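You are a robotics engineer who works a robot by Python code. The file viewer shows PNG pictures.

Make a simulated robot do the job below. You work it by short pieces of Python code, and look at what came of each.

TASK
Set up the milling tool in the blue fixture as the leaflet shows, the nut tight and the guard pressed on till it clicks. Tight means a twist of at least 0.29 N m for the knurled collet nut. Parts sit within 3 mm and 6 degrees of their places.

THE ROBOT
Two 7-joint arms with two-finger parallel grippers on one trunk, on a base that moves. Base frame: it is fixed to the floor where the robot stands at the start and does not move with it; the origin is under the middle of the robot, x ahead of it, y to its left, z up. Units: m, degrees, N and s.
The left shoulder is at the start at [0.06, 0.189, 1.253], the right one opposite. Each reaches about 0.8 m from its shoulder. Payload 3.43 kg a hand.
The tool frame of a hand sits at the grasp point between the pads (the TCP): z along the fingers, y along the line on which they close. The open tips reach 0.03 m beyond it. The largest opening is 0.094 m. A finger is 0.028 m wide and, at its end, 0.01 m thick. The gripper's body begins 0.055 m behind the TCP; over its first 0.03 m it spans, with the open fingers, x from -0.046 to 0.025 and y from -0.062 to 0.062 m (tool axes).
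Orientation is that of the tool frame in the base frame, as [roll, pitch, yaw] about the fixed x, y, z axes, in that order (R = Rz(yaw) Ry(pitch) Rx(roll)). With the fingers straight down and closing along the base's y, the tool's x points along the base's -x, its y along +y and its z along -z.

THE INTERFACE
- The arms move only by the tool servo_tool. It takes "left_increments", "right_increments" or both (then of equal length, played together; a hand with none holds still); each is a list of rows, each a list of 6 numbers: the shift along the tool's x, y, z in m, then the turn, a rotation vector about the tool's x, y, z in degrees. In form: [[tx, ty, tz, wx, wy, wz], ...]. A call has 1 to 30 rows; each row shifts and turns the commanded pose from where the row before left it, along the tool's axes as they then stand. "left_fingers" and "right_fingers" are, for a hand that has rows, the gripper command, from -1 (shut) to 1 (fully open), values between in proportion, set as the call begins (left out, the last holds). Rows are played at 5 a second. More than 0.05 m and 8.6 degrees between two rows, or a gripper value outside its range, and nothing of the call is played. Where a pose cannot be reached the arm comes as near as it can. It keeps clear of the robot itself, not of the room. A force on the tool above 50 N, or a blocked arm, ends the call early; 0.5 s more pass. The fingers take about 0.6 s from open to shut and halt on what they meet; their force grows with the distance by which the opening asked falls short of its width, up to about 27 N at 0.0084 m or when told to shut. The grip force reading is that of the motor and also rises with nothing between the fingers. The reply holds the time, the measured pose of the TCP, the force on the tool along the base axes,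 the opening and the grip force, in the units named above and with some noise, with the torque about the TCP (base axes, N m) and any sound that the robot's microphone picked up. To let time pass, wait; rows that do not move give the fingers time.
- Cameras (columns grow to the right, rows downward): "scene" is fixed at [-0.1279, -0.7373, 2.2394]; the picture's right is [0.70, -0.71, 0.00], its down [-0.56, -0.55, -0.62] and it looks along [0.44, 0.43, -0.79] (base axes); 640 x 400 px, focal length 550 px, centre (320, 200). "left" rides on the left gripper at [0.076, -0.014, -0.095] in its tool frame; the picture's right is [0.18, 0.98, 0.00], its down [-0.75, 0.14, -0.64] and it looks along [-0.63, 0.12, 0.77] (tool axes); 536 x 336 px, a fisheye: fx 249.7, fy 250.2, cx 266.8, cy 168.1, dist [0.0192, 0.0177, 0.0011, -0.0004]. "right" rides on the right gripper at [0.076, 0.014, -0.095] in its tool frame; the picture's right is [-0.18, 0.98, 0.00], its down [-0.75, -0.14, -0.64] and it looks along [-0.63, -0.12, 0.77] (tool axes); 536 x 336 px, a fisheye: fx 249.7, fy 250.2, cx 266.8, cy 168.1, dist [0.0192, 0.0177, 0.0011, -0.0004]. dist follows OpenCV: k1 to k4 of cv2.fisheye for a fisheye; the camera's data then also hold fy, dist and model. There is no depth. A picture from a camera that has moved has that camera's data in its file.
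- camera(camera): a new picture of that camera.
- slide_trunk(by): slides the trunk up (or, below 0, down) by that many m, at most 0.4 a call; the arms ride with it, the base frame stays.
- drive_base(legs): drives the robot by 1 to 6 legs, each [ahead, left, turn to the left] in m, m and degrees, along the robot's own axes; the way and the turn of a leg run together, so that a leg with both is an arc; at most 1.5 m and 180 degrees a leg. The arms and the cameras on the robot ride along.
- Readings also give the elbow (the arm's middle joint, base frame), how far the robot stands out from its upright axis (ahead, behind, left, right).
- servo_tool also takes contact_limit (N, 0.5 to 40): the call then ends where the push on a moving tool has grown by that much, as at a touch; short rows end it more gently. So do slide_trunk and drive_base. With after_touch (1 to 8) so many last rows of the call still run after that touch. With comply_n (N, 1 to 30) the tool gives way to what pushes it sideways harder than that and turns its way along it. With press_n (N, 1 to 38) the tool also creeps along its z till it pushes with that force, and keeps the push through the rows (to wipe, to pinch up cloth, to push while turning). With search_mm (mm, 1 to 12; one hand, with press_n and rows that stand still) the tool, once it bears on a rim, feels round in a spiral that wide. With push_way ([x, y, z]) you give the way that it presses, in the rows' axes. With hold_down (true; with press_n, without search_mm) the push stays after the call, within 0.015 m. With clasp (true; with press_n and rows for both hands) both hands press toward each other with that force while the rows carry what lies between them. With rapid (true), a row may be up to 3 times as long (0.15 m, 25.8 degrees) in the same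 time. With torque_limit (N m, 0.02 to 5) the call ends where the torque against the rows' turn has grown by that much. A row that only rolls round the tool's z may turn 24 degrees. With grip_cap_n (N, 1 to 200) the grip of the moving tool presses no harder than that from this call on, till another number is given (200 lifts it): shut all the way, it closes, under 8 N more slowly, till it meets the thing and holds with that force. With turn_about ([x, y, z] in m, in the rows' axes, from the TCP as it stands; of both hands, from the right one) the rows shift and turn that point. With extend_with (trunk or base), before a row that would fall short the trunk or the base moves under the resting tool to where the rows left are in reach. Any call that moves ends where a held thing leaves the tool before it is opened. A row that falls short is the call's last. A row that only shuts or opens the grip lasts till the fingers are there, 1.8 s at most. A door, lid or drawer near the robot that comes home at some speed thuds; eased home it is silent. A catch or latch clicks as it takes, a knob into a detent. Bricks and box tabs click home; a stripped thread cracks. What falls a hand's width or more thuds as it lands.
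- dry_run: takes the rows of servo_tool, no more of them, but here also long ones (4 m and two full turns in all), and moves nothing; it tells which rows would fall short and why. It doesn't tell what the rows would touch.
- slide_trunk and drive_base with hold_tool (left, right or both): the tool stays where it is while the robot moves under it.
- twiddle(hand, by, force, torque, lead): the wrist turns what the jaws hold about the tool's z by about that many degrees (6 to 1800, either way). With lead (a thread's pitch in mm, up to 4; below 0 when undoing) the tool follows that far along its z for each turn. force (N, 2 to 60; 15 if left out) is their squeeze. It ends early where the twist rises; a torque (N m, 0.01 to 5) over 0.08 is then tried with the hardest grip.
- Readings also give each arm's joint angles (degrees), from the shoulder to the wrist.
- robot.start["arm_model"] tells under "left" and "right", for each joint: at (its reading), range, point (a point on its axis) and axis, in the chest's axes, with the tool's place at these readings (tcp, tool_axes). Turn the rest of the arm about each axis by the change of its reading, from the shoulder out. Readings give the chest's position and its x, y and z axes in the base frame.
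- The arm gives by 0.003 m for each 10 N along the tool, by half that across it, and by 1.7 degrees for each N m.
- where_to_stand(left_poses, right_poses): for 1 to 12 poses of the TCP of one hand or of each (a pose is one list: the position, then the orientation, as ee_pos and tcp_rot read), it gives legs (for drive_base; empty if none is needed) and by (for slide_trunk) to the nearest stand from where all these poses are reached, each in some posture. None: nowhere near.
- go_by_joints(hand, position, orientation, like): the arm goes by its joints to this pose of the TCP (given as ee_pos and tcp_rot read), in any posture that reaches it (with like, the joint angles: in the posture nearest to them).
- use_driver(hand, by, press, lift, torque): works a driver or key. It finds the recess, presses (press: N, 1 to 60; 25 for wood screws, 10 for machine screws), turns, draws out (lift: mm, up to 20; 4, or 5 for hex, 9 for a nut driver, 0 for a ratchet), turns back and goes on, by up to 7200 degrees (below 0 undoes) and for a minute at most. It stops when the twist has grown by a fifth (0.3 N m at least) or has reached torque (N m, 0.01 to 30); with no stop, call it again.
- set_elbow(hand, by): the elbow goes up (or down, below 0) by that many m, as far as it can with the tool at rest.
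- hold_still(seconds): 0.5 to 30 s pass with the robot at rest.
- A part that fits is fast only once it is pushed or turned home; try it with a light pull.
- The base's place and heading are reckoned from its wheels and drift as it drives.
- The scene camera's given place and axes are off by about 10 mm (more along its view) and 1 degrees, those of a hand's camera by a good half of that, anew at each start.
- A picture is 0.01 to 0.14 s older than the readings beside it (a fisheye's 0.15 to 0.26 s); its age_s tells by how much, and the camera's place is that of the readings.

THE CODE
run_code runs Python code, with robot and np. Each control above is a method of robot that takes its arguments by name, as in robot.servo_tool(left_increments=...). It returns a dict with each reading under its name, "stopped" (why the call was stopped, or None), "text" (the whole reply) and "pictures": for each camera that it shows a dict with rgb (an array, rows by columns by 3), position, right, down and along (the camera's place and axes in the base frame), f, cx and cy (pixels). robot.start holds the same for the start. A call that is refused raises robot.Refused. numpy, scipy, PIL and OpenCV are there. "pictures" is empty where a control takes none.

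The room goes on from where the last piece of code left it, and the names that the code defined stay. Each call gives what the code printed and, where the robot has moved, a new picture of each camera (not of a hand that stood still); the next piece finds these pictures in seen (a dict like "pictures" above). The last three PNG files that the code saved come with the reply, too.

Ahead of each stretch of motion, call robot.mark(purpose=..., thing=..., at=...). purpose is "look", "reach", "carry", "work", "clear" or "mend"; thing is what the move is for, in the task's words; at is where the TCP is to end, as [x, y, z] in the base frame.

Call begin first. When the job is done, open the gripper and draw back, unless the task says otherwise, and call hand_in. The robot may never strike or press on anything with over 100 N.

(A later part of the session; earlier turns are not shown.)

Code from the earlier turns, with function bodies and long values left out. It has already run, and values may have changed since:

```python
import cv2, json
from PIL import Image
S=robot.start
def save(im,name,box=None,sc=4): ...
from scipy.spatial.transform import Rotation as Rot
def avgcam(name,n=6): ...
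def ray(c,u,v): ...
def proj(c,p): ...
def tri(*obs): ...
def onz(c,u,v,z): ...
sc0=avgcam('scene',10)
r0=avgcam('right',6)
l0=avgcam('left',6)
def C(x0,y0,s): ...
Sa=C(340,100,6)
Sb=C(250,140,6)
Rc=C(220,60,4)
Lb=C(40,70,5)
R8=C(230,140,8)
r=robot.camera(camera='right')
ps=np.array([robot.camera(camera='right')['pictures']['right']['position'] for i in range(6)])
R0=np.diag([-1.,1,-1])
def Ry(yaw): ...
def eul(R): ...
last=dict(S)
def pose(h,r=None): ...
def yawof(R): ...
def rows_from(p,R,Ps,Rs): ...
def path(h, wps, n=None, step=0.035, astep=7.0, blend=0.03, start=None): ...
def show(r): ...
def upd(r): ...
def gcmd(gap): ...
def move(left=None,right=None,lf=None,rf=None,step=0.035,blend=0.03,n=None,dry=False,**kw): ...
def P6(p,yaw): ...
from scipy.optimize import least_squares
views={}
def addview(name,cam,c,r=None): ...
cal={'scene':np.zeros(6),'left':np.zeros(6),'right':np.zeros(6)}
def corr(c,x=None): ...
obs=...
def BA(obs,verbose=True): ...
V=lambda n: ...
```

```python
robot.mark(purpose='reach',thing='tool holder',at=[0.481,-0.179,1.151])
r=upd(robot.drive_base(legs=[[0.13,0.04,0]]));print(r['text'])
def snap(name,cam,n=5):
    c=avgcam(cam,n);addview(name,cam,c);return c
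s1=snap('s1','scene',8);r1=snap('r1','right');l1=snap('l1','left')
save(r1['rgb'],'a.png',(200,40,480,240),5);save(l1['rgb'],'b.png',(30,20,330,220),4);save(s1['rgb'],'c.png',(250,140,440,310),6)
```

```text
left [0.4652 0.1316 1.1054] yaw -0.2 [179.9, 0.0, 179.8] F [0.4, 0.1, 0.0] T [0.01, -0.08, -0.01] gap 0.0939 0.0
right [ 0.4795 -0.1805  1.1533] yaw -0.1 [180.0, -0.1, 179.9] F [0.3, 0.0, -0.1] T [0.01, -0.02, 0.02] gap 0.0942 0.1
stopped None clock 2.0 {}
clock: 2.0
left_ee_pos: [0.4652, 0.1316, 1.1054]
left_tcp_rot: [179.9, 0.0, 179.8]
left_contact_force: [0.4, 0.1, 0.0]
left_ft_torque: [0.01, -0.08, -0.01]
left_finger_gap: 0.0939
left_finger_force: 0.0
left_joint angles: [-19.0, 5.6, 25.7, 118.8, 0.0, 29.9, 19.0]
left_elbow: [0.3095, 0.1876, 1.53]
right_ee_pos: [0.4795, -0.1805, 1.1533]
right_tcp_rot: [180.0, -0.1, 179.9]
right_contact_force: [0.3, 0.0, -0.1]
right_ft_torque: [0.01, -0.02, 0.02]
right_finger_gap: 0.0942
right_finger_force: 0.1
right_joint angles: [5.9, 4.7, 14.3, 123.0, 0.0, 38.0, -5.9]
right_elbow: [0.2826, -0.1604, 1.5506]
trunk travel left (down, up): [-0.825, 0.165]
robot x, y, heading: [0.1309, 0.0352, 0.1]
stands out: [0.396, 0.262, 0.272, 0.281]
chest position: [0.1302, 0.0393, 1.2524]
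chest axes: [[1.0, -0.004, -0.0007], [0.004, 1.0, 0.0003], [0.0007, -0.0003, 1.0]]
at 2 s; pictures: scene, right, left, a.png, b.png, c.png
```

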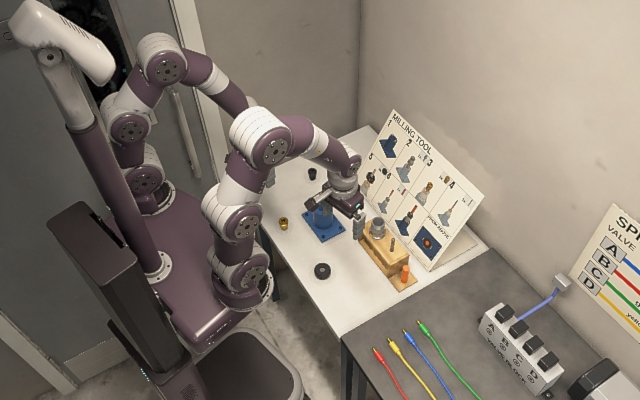

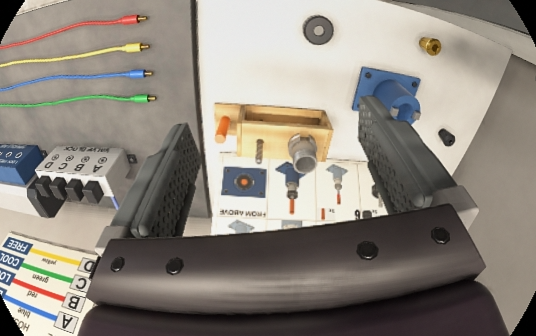

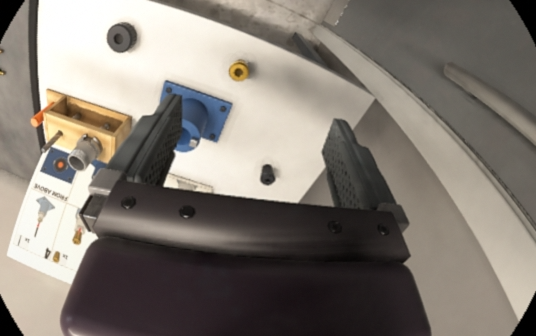

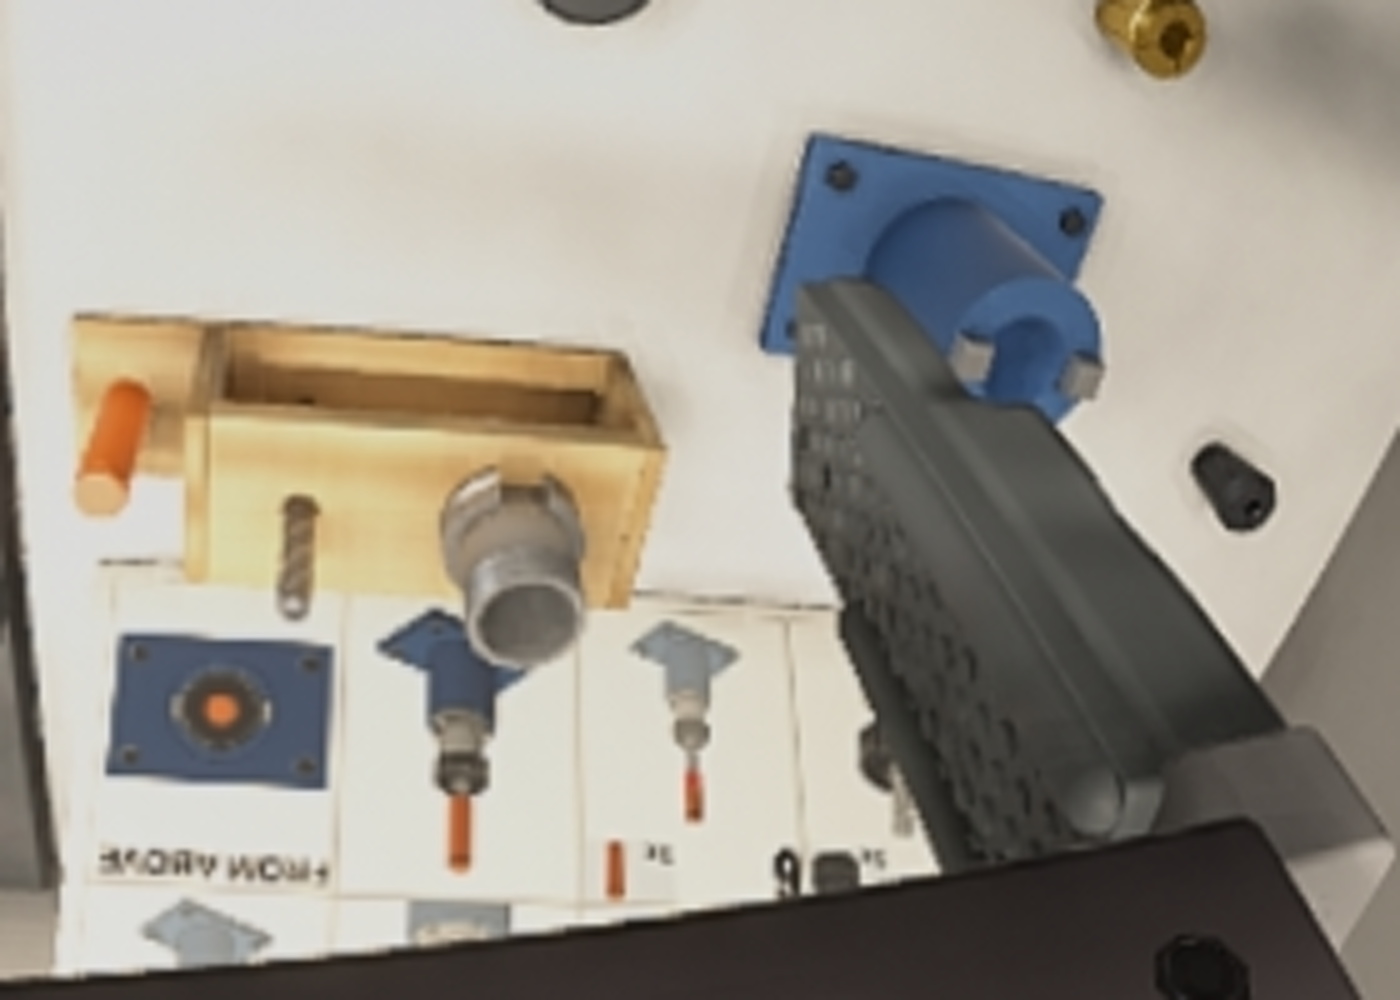

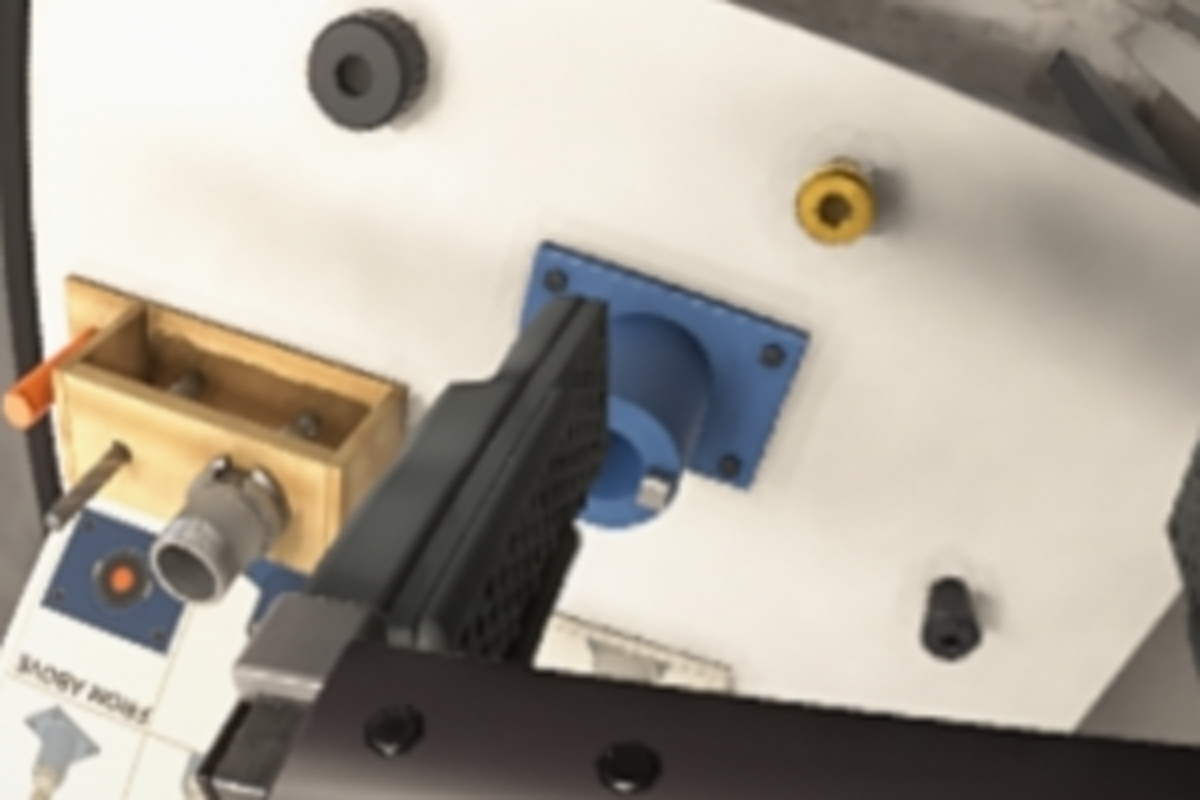

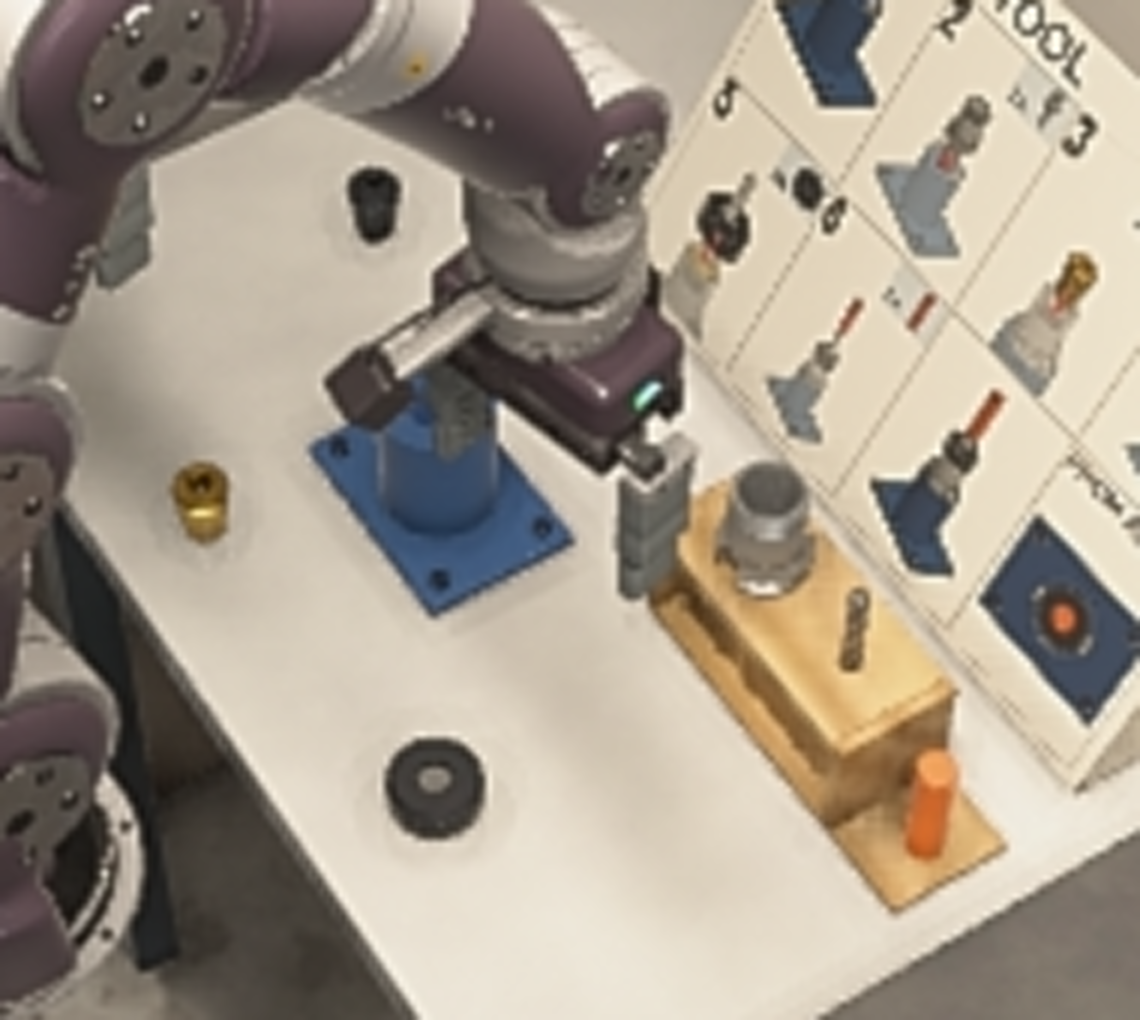

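```python
R1=C(200,40,5);L1=C(30,20,4)
def add(v,f,**k):
    for n,xy in k.items(): obs.setdefault(n,[]).append((v,*f(*xy)))
add('r1',R1,guard=(100,492),collet=(1173,38),holder=(526,620),cutter=(293,605),cutfoot=(300,508),st0=(75,316),st2=(665,447),pl0=(1102,196),pl2=(812,135),pl1=(762,348),sA=(841,174),sB=(1072,219),keyR=(968,358),keyL=(1083,378),blk=(1251,507))
add('l1',L1,guard=(18,410),collet=(835,209),nut=(354,75),holder=(186,570),cutter=(55,522),cutfoot=(121,453),st0=(68,276),st1=(57,370),st2=(335,465),pl0=(810,336),pl2=(545,242),pl3=(748,488),sA=(555,279),sB=(772,355),sC=(729,466),keyL=(653,492),blk=(950,637))
add('l0',Lb,pl2=(731,361),pl3=(947,601),sA=(743,404),sB=(979,482),sC=(931,582),sD=(712,513))
add('s1',Sb,pl0=(310,449),pl2=(436,614),sA=(440,578),sB=(339,445),sD=(541,525),blk=(374,187))
obs['nut'].append(('r1',318.2,30.3))
pts=BA(obs)
def ortho(v,ctr,z,half=0.04,px=800):
    # top view of plane z; picture up = +x, picture left = +y
    g=(np.arange(px)+.5)/px*2*half-half
    X=ctr[0]-g[:,None]+0*g[None];Y=ctr[1]-g[None]+0*g[:,None]
    uv=proj(V(v),np.stack([X.ravel(),Y.ravel(),np.full(X.size,z)],1)).astype(np.float32).reshape(px,px,2)
    im=cv2.remap(views[v]['rgb'],uv[...,0],uv[...,1],cv2.INTER_CUBIC)
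    for k in range(-int(half*100),int(half*100)+1):
        c=int(round((k*.01+half)/2/half*px));
        for j in range(-int(half*100),int(half*100)+1):
            d=int(round((j*.01+half)/2/half*px));cv2.drawMarker(im,(c,d),(255,0,0) if k==0 and j==0 else (0,255,0),cv2.MARKER_CROSS,12 if k==0 and j==0 else 6,1)
    return im
def cat(name,*ims): Image.fromarray(np.hstack(ims)).save(name)
fx=(pts['keyL']+pts['keyR'])/2;print(fx,(pts['sA']+pts['sC'])/2,(pts['sB']+pts['sD'])/2)
for a,b in(('keyL','keyR'),('sB','sA'),('pl0','pl2'),('sC','sD')):
    d=pts[a]-pts[b];print(a,np.degrees(np.arctan2(d[1],d[0])),np.linalg.norm(d))
cat('a.png',ortho('r1',pts['holder'],pts['cutfoot'][2]+.014,px=700),ortho('l1',pts['holder'],pts['cutfoot'][2]+.014,px=700))
cat('b.png',ortho('r1',pts['holder'],pts['holder'][2],px=700),ortho('l1',pts['holder'],pts['holder'][2],px=700))
cat('c.png',ortho('r1',fx,fx[2]-.008,px=700),ortho('l1',fx,fx[2]-.008,px=700))
```

```text
code6:40: RuntimeWarning: invalid value encountered in sqrt
  sd=np.sqrt(np.diag(np.linalg.inv(s.jac.T@s.jac)))
scene [-4.7 -3.8 19.5] [ 0.41 -0.78  0.59]
left [ 1.3  0.2 -7.9] [-0.38  0.39  0.09]
right [-1.6  0.5  7.6] [ 0.32 -0.32 -1.41]
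guard [ 0.6231 -0.2991  0.8783] [4.6 4.6 5.5] [0.1 0.3 0.2 0.4 0.3]
collet [0.5122 0.0997 0.8362] [4.5 4.5 5.3] [0.1 0.1 0.3 0.1 0.1]
nut [ 0.4773 -0.1073  0.8223] [4.5 4.5 5. ] [0.8 0.1 0.4 0.3 0.2]
holder [ 0.6568 -0.1593  0.9348] [4.4 4.3 5.2] [0.4 0.3 0.1 0.4]
cutter [ 0.6402 -0.2304  0.9345] [4.4 4.3 5.2] [0.1 0.5 0.6 0.4 0.2]
cutfoot [ 0.6398 -0.2311  0.8801] [4.6 4.5 5.4] [0.4 0.2 0.2 0.3]
st0 [ 0.586  -0.3127  0.8052] [4.7 4.8 5.7] [0.3 0.4 0.3 0.4 0.1]
st1 [ 0.5996 -0.2614  0.8769] [4.6 4.6 5.4] [0.7 1.1 0.7 0.2]
st2 [ 0.633  -0.1048  0.8793] [4.5 4.4 5.3] [0.5 0.3 0.6 0.2]
pl0 [0.5845 0.0946 0.8039] [4.6 4.6 5.6] [0.2 0.5 0.5 0.3 0.1]
pl1 [ 0.6389 -0.0498  0.807 ] [4.8 4.7 5.9] [0.5 0.7 0.3]
tc [ 0.3637 -0.285   0.8002] [4.7 4.8 5.5] [0.7 0.9 1.3]
pl2 [ 0.555  -0.0286  0.8012] [4.6 4.6 5.3] [0.2 0.  0.1 0.4]
sA [ 0.5674 -0.0205  0.8121] [4.6 4.6 5.3] [0.2 0.2 0.2 0.4]
sB [0.5922 0.0793 0.8106] [4.6 4.6 5.6] [0.4 0.3 0.3 0.6]
keyR [ 0.4435 -0.1393  1.1782] [nan nan nan] [0.]
keyL [0.6166 0.045  0.8913] [4.6 4.3 5.3] [0.3 0.3]
blk [0.7235 0.1841 0.8344] [5.2 4.8 6.2] [0.1 0.  0.1]
pl3 [0.6725 0.0723 0.8023] [7.4 4.8 9.2] [0.4 0.5]
sC [0.6578 0.0633 0.8066] [7.  4.7 8.8] [0.1 0.1]
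sD [ 0.6284 -0.0355  0.8136] [5.1 4.7 6. ] [0.1 0.2]
[ 0.53005926 -0.04715141  1.0347417 ] [0.61256887 0.02140435 0.80935175] [0.61032458 0.02187352 0.81214016]
keyL 46.80374598830182 0.38236404337465235
sB 76.01426048179586 0.10282885307117565
pl0 76.53708367370827 0.126642902210969
sC 73.46675429042199 0.10333522196384422
at 2 s; pictures: a.png, b.png, c.png
```

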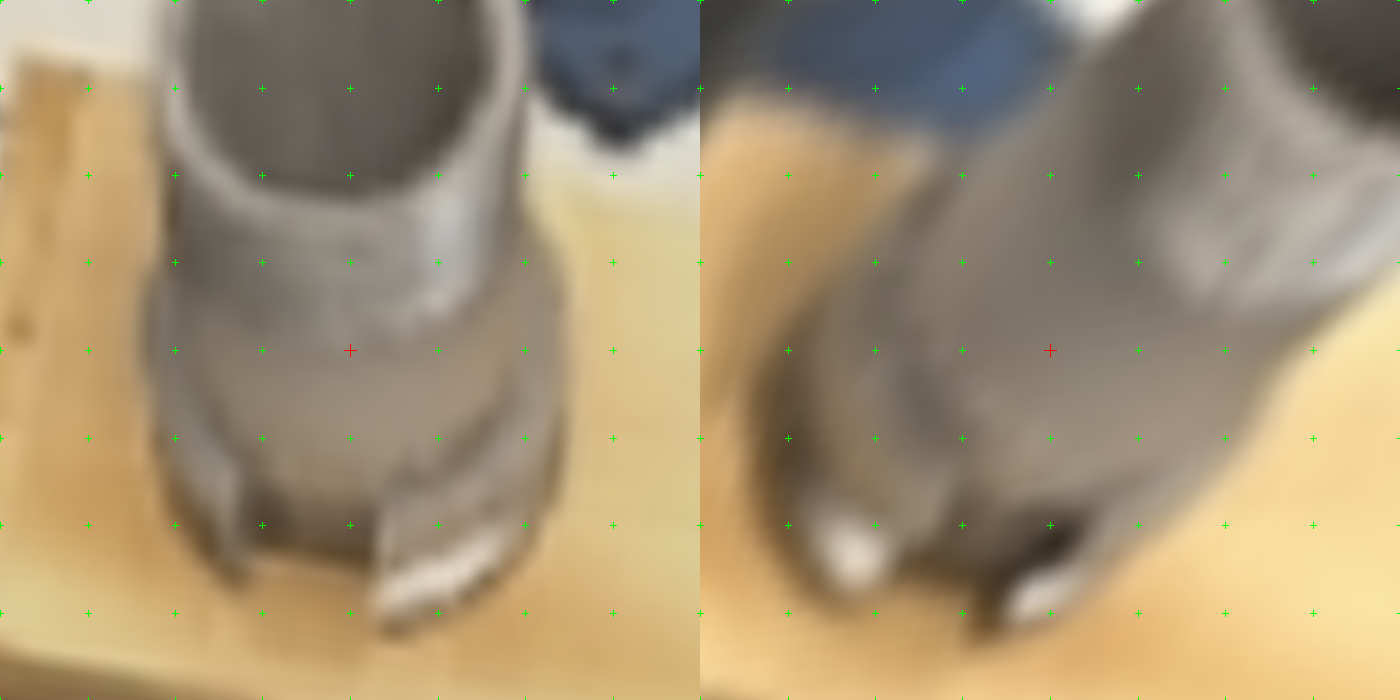

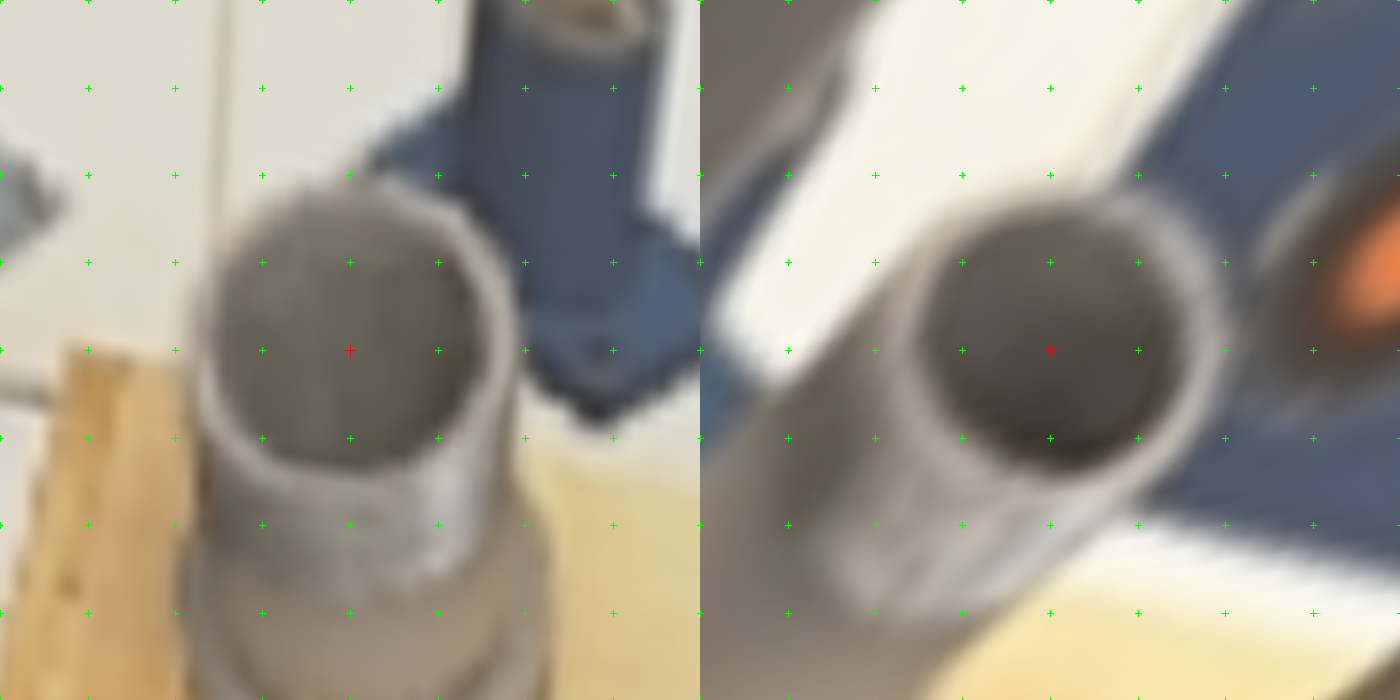

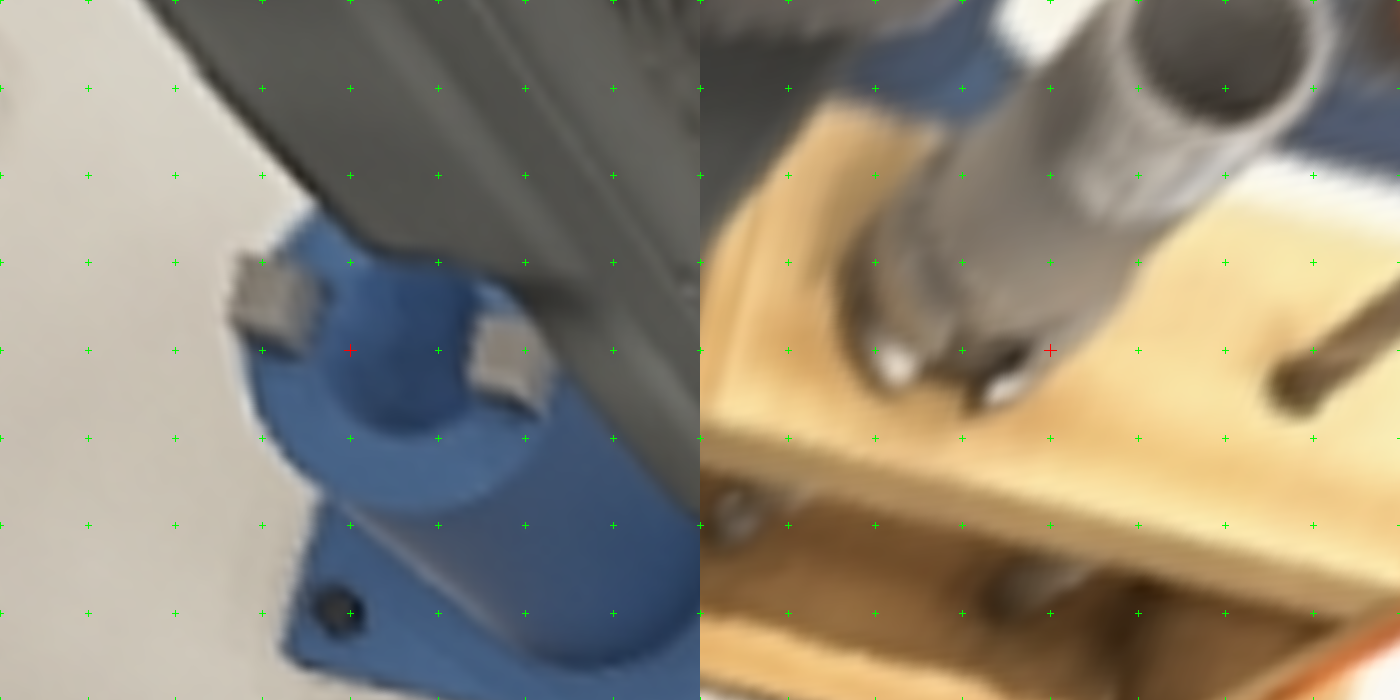

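```python
obs.pop('keyR')
robot.mark(purpose='reach',thing='tool holder',at=[0.657,-0.159,0.985])
move(right=[((0.640,-0.159,1.04),-13),((0.657,-0.159,0.985),-14)],rf=gcmd(0.066),blend=0.06)
r2=snap('r2','right');s2=snap('s2','scene')
save(r2['rgb'],'a.png',None,2.6);save(s2['rgb'],'c.png',(250,140,440,310),6)
```

```text
left [0.4671 0.1312 1.1058] yaw -0.2 [179.9, 0.0, 179.8] F [-0.2, -0.1, 0.3] T [0.0, -0.03, 0.01] gap 0.0939 0.0
right [ 0.6563 -0.1608  0.9868] yaw -13.8 [-180.0, 0.2, 166.2] F [0.7, -0.7, -1.0] T [0.0, 0.0, 0.0] gap 0.066 0.1
stopped None clock 5.0 {"right joints allow a turn about the tool's z of": [160.0, -180.0]}
at 5 s; pictures: scene, right, a.png, c.png
```

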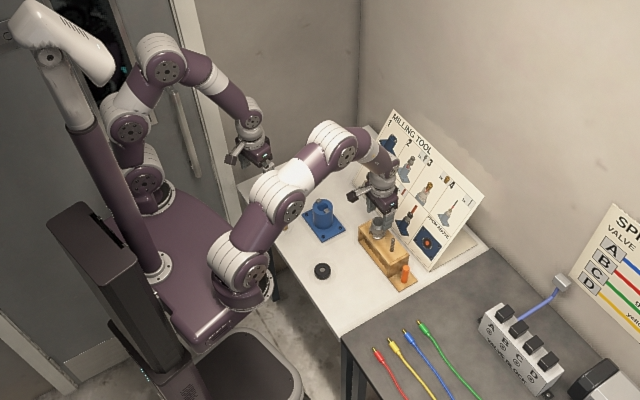

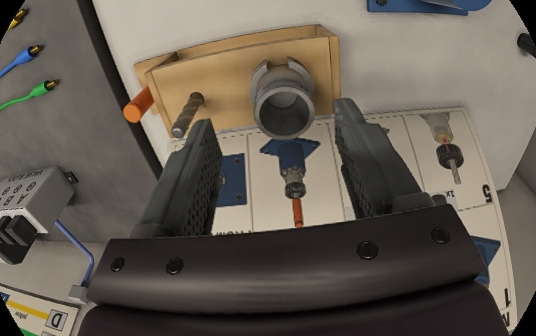

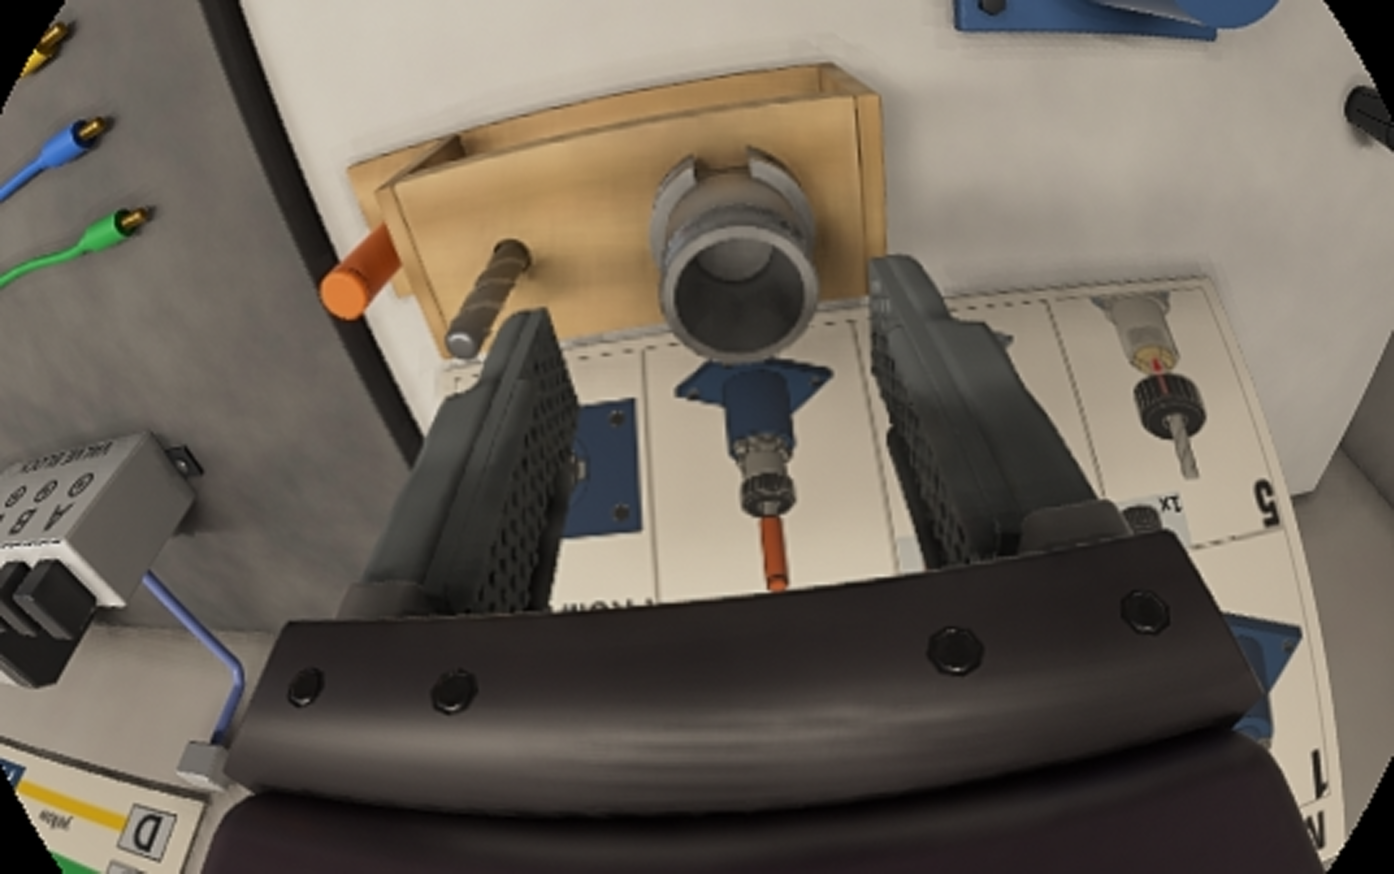

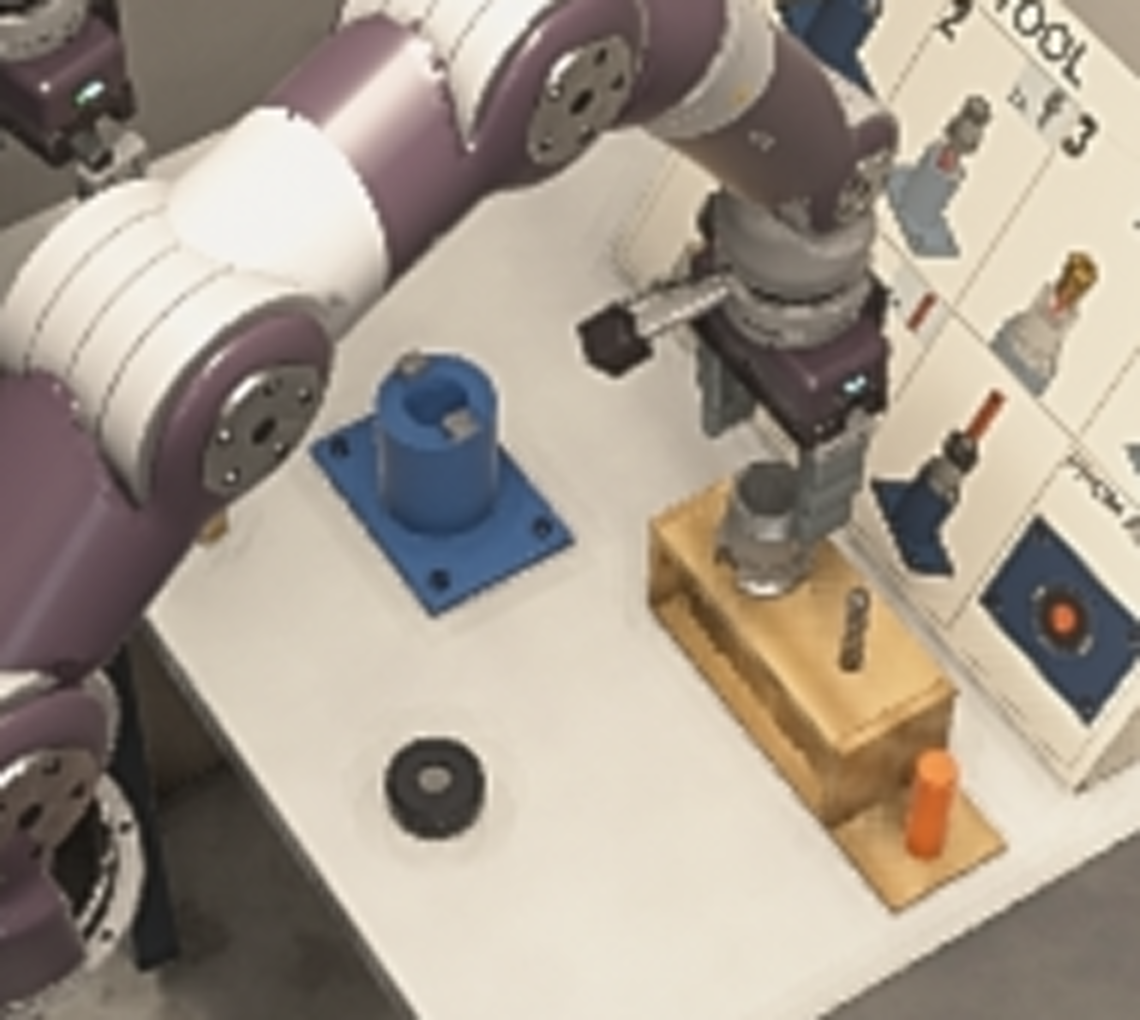

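```python
save(r2['rgb'],'a.png',(110,10,390,200),5)
save(r0['rgb'],'b.png',(130,80,430,245),4.6)
c=V('r2');p,R=views['r2']['tcp']
for g,v in((0.066,'r2'),(0.094,'r0')):
    p,R=views[v]['tcp']
    for cc in (views[v],V(v)):
        print(v,[proj(cc,p+R@np.array([x,s*g/2,0.03]))[0].round(1) for s in(-1,1) for x in(0.014,-0.014)])
print(r2['position'],p)
r=robot.servo_tool.__doc__;print(r)
```

```text
r2 [array([207.7, 119.9]), array([221.5, 157.9]), array([323.4, 100.2]), array([326.2, 141.8])]
r2 [array([210. , 116.3]), array([223.6, 156.9]), array([332.7,  98.5]), array([334. , 142.7])]
r0 [array([185.4, 125.2]), array([200.8, 161.2]), array([345.6,  97.9]), array([346.1, 139. ])]
r0 [array([186.4, 121.4]), array([201.7, 159.9]), array([355.8,  96.9]), array([354.7, 140.3])]
[ 0.5867 -0.1307  1.0809] [ 0.3513 -0.2191  1.151 ]
None
at 5 s; pictures: a.png, b.png
```

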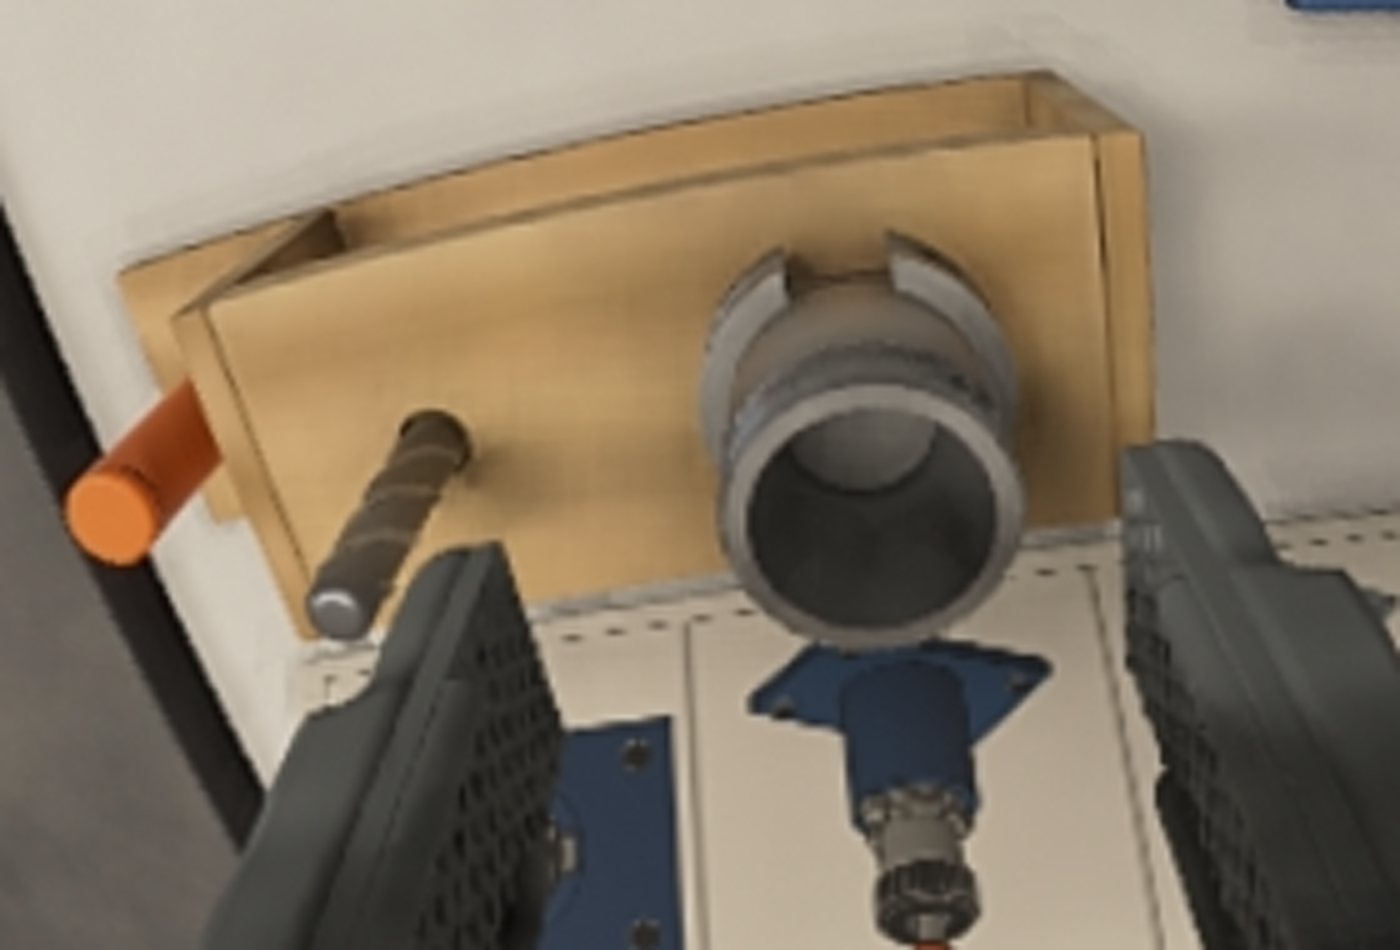

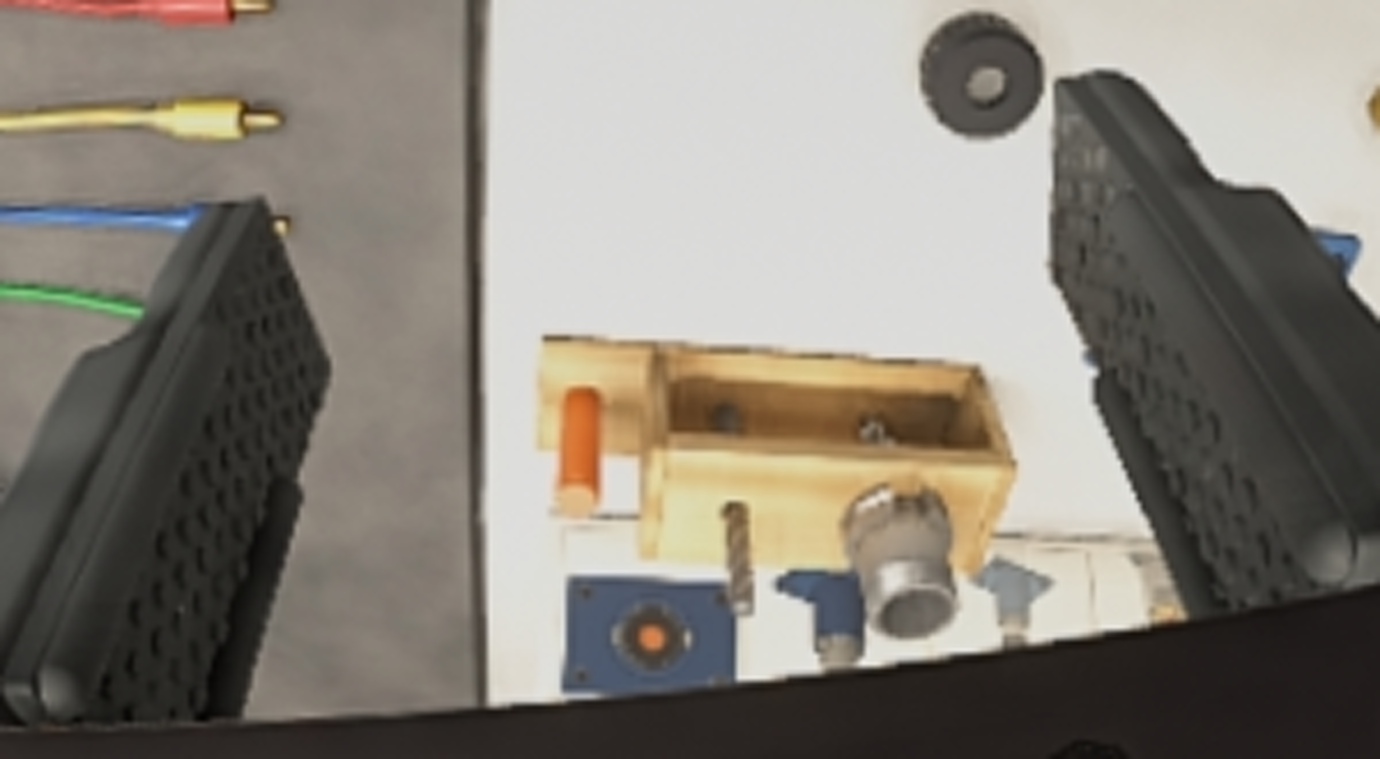

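```python
R2=C(110,10,5);R0b=C(130,80,4.6)
fing=[]  # view, gap, sx, sy, u, v
def addfing(v,gap,f,mp=None,mm=None,pp=None,pm=None):
    for xy,sy,sx in((mp,-1,1),(mm,-1,-1),(pp,1,1),(pm,1,-1)):
        if xy: fing.append((v,gap,sx,sy,*f(*xy)))
addfing('r2',0.066,R2,(499,541),(563,725),(1122,448),(1127,662))
addfing('r0',0.0941,R0b,(261,198),(332,372),(1056,78),(1049,270))
def circ(v,f,P,z):
    q=np.array([onz_(V(v),*f(*p),z) for p in P])[:,:2]
    s=np.linalg.lstsq(np.c_[2*q,np.ones(len(q))],(q**2).sum(1),rcond=None)[0];r=np.sqrt(s[2]+s[:2]@s[:2])
    return np.r_[s[:2],z],r,np.linalg.norm(q-s[:2],axis=1)-r
def onz_(c,u,v,z):
    o,d=ray(c,u,v);return o+d*(z-o[2])/d[2]
c,rr,e=circ('r2',R2,[(748,520),(995,522),(870,408),(872,625),(783,443),(958,440),(785,597),(960,594)],0.935);print(c,rr,e.round(4))
obs['holder'].append(('r2',*proj(V('r2'),c)[0]))
add('r2',R2,guard=(110,519),cutter=(336,612),cutfoot=(436,446),st0=(120,273),st1=(171,320),st2=(1142,133))
add('s2',Sb,keyL=(411,362),keyR=(459,422));add('r1',R1,keyR=(970,357))
Z=C(0,0,2.6);add('r2',Z,pl1=(957,29),sD=(992,3),pl3=(1214,39))
off={}
def V(n):
    return corr2(views[n],cal[views[n]['cam']],off.get(n,np.zeros(6)))
def corr2(c,x,o):
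    d=corr(c,x)
    if c['cam']!='scene':
        Q=Rot.from_rotvec(o[3:]).as_matrix();p=c['tcp'][0]
        d['position']=p+o[:3]+Q@(d['position']-p)
        for k in('right','down','along'):d[k]=Q@d[k]
    return d
fg=np.array([0.014,0.03,0.0])
def toolcam(cam,x=None):
    c0=views[cam[0]+'0']
    M={'right':np.array([[-0.1840,0.9829,0],[-0.7540,-0.1412,-0.6415],[-0.6305,-0.1180,0.7671]]),'left':np.array([[0.1840,0.9829,0],[-0.7540,0.1412,-0.6415],[-0.6305,0.1180,0.7671]])}[cam]
    d=dict(c0);d['right'],d['down'],d['along']=M;d['position']=NOM[cam];return corr(d,x)
NOM={}
for cam in('left','right'):
    T=[]
    for n,v in views.items():
        if v['cam']==cam:
            p,R=v['tcp'];T.append(R.T@(v['position']-p));print(n,T[-1].round(4),(R.T@v['right']).round(4),(R.T@v['down']).round(4),(R.T@v['along']).round(4))
```

```text
[ 0.66064527 -0.1557325   0.935     ] 0.015502161884476558 [ 0.0001  0.0001  0.     -0.0003 -0.     -0.0002  0.0001  0.0002]
l0 [ 0.0764 -0.0143 -0.0967] [0.1836 0.983  0.0011] [-0.7529  0.1414 -0.6428] [-0.632   0.1171  0.766 ]
l1 [ 0.0754 -0.015  -0.0966] [ 1.835e-01  9.830e-01 -6.000e-04] [-0.7545  0.1405 -0.6412] [-0.6302  0.1182  0.7675]
r0 [ 0.076   0.0141 -0.0953] [-1.870e-01  9.824e-01 -5.000e-04] [-0.7508 -0.1431 -0.6448] [-0.6336 -0.1202  0.7644]
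r1 [ 0.0764  0.0133 -0.0934] [-0.1862  0.9825  0.002 ] [-0.7529 -0.1414 -0.6427] [-0.6313 -0.1212  0.7661]
r2 [ 0.0744  0.0126 -0.0944] [-0.1858  0.9826 -0.0023] [-0.754 -0.144 -0.641] [-0.6301 -0.1174  0.7676]
at 5 s; pictures: none, as the robot has not moved
```

```python
print(seen['right']['position'],r2['position'],robot.camera(camera='left')['pictures']['left']['position'],l1['position'])
r=upd(robot.hold_still(seconds=0.5))
for cam in('right','left'):
    c=robot.camera(camera=cam)['pictures'][cam];print(cam,c['position'],c['right'],c['along'])
print(r2['right'],r2['along'],l1['right'],l1['along'])
```

```text
[ 0.5867 -0.1307  1.0809] [ 0.5867 -0.1307  1.0809] [0.3895 0.1159 1.2015] [0.3897 0.1167 1.202 ]
left [0.4672 0.1311 1.1058] yaw -0.2 [179.9, 0.0, 179.8] F [-0.5, -0.7, 0.4] T [0.01, 0.02, -0.01] gap 0.0939 0.2
right [ 0.6564 -0.1608  0.9867] yaw -13.8 [-180.0, 0.2, 166.2] F [0.3, 0.0, -0.7] T [0.02, -0.01, -0.02] gap 0.066 0.1
stopped None clock 5.5 {'left_mean force': [0.29, 0.12, -0.12], 'right_mean force': [0.35, -0.31, -0.07]}
right [ 0.5868 -0.1307  1.0809] [0.4149 0.9099 0.0029] [ 0.5863 -0.2649 -0.7655]
left [0.3895 0.1159 1.2014] [-0.18    0.9837  0.0017] [ 0.6297  0.1165 -0.7681]
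[0.4148 0.9099 0.0029] [ 0.5865 -0.2649 -0.7654] [-0.1801  0.9836  0.0023] [ 0.6306  0.1173 -0.7673]
at 6 s; pictures: scene
```

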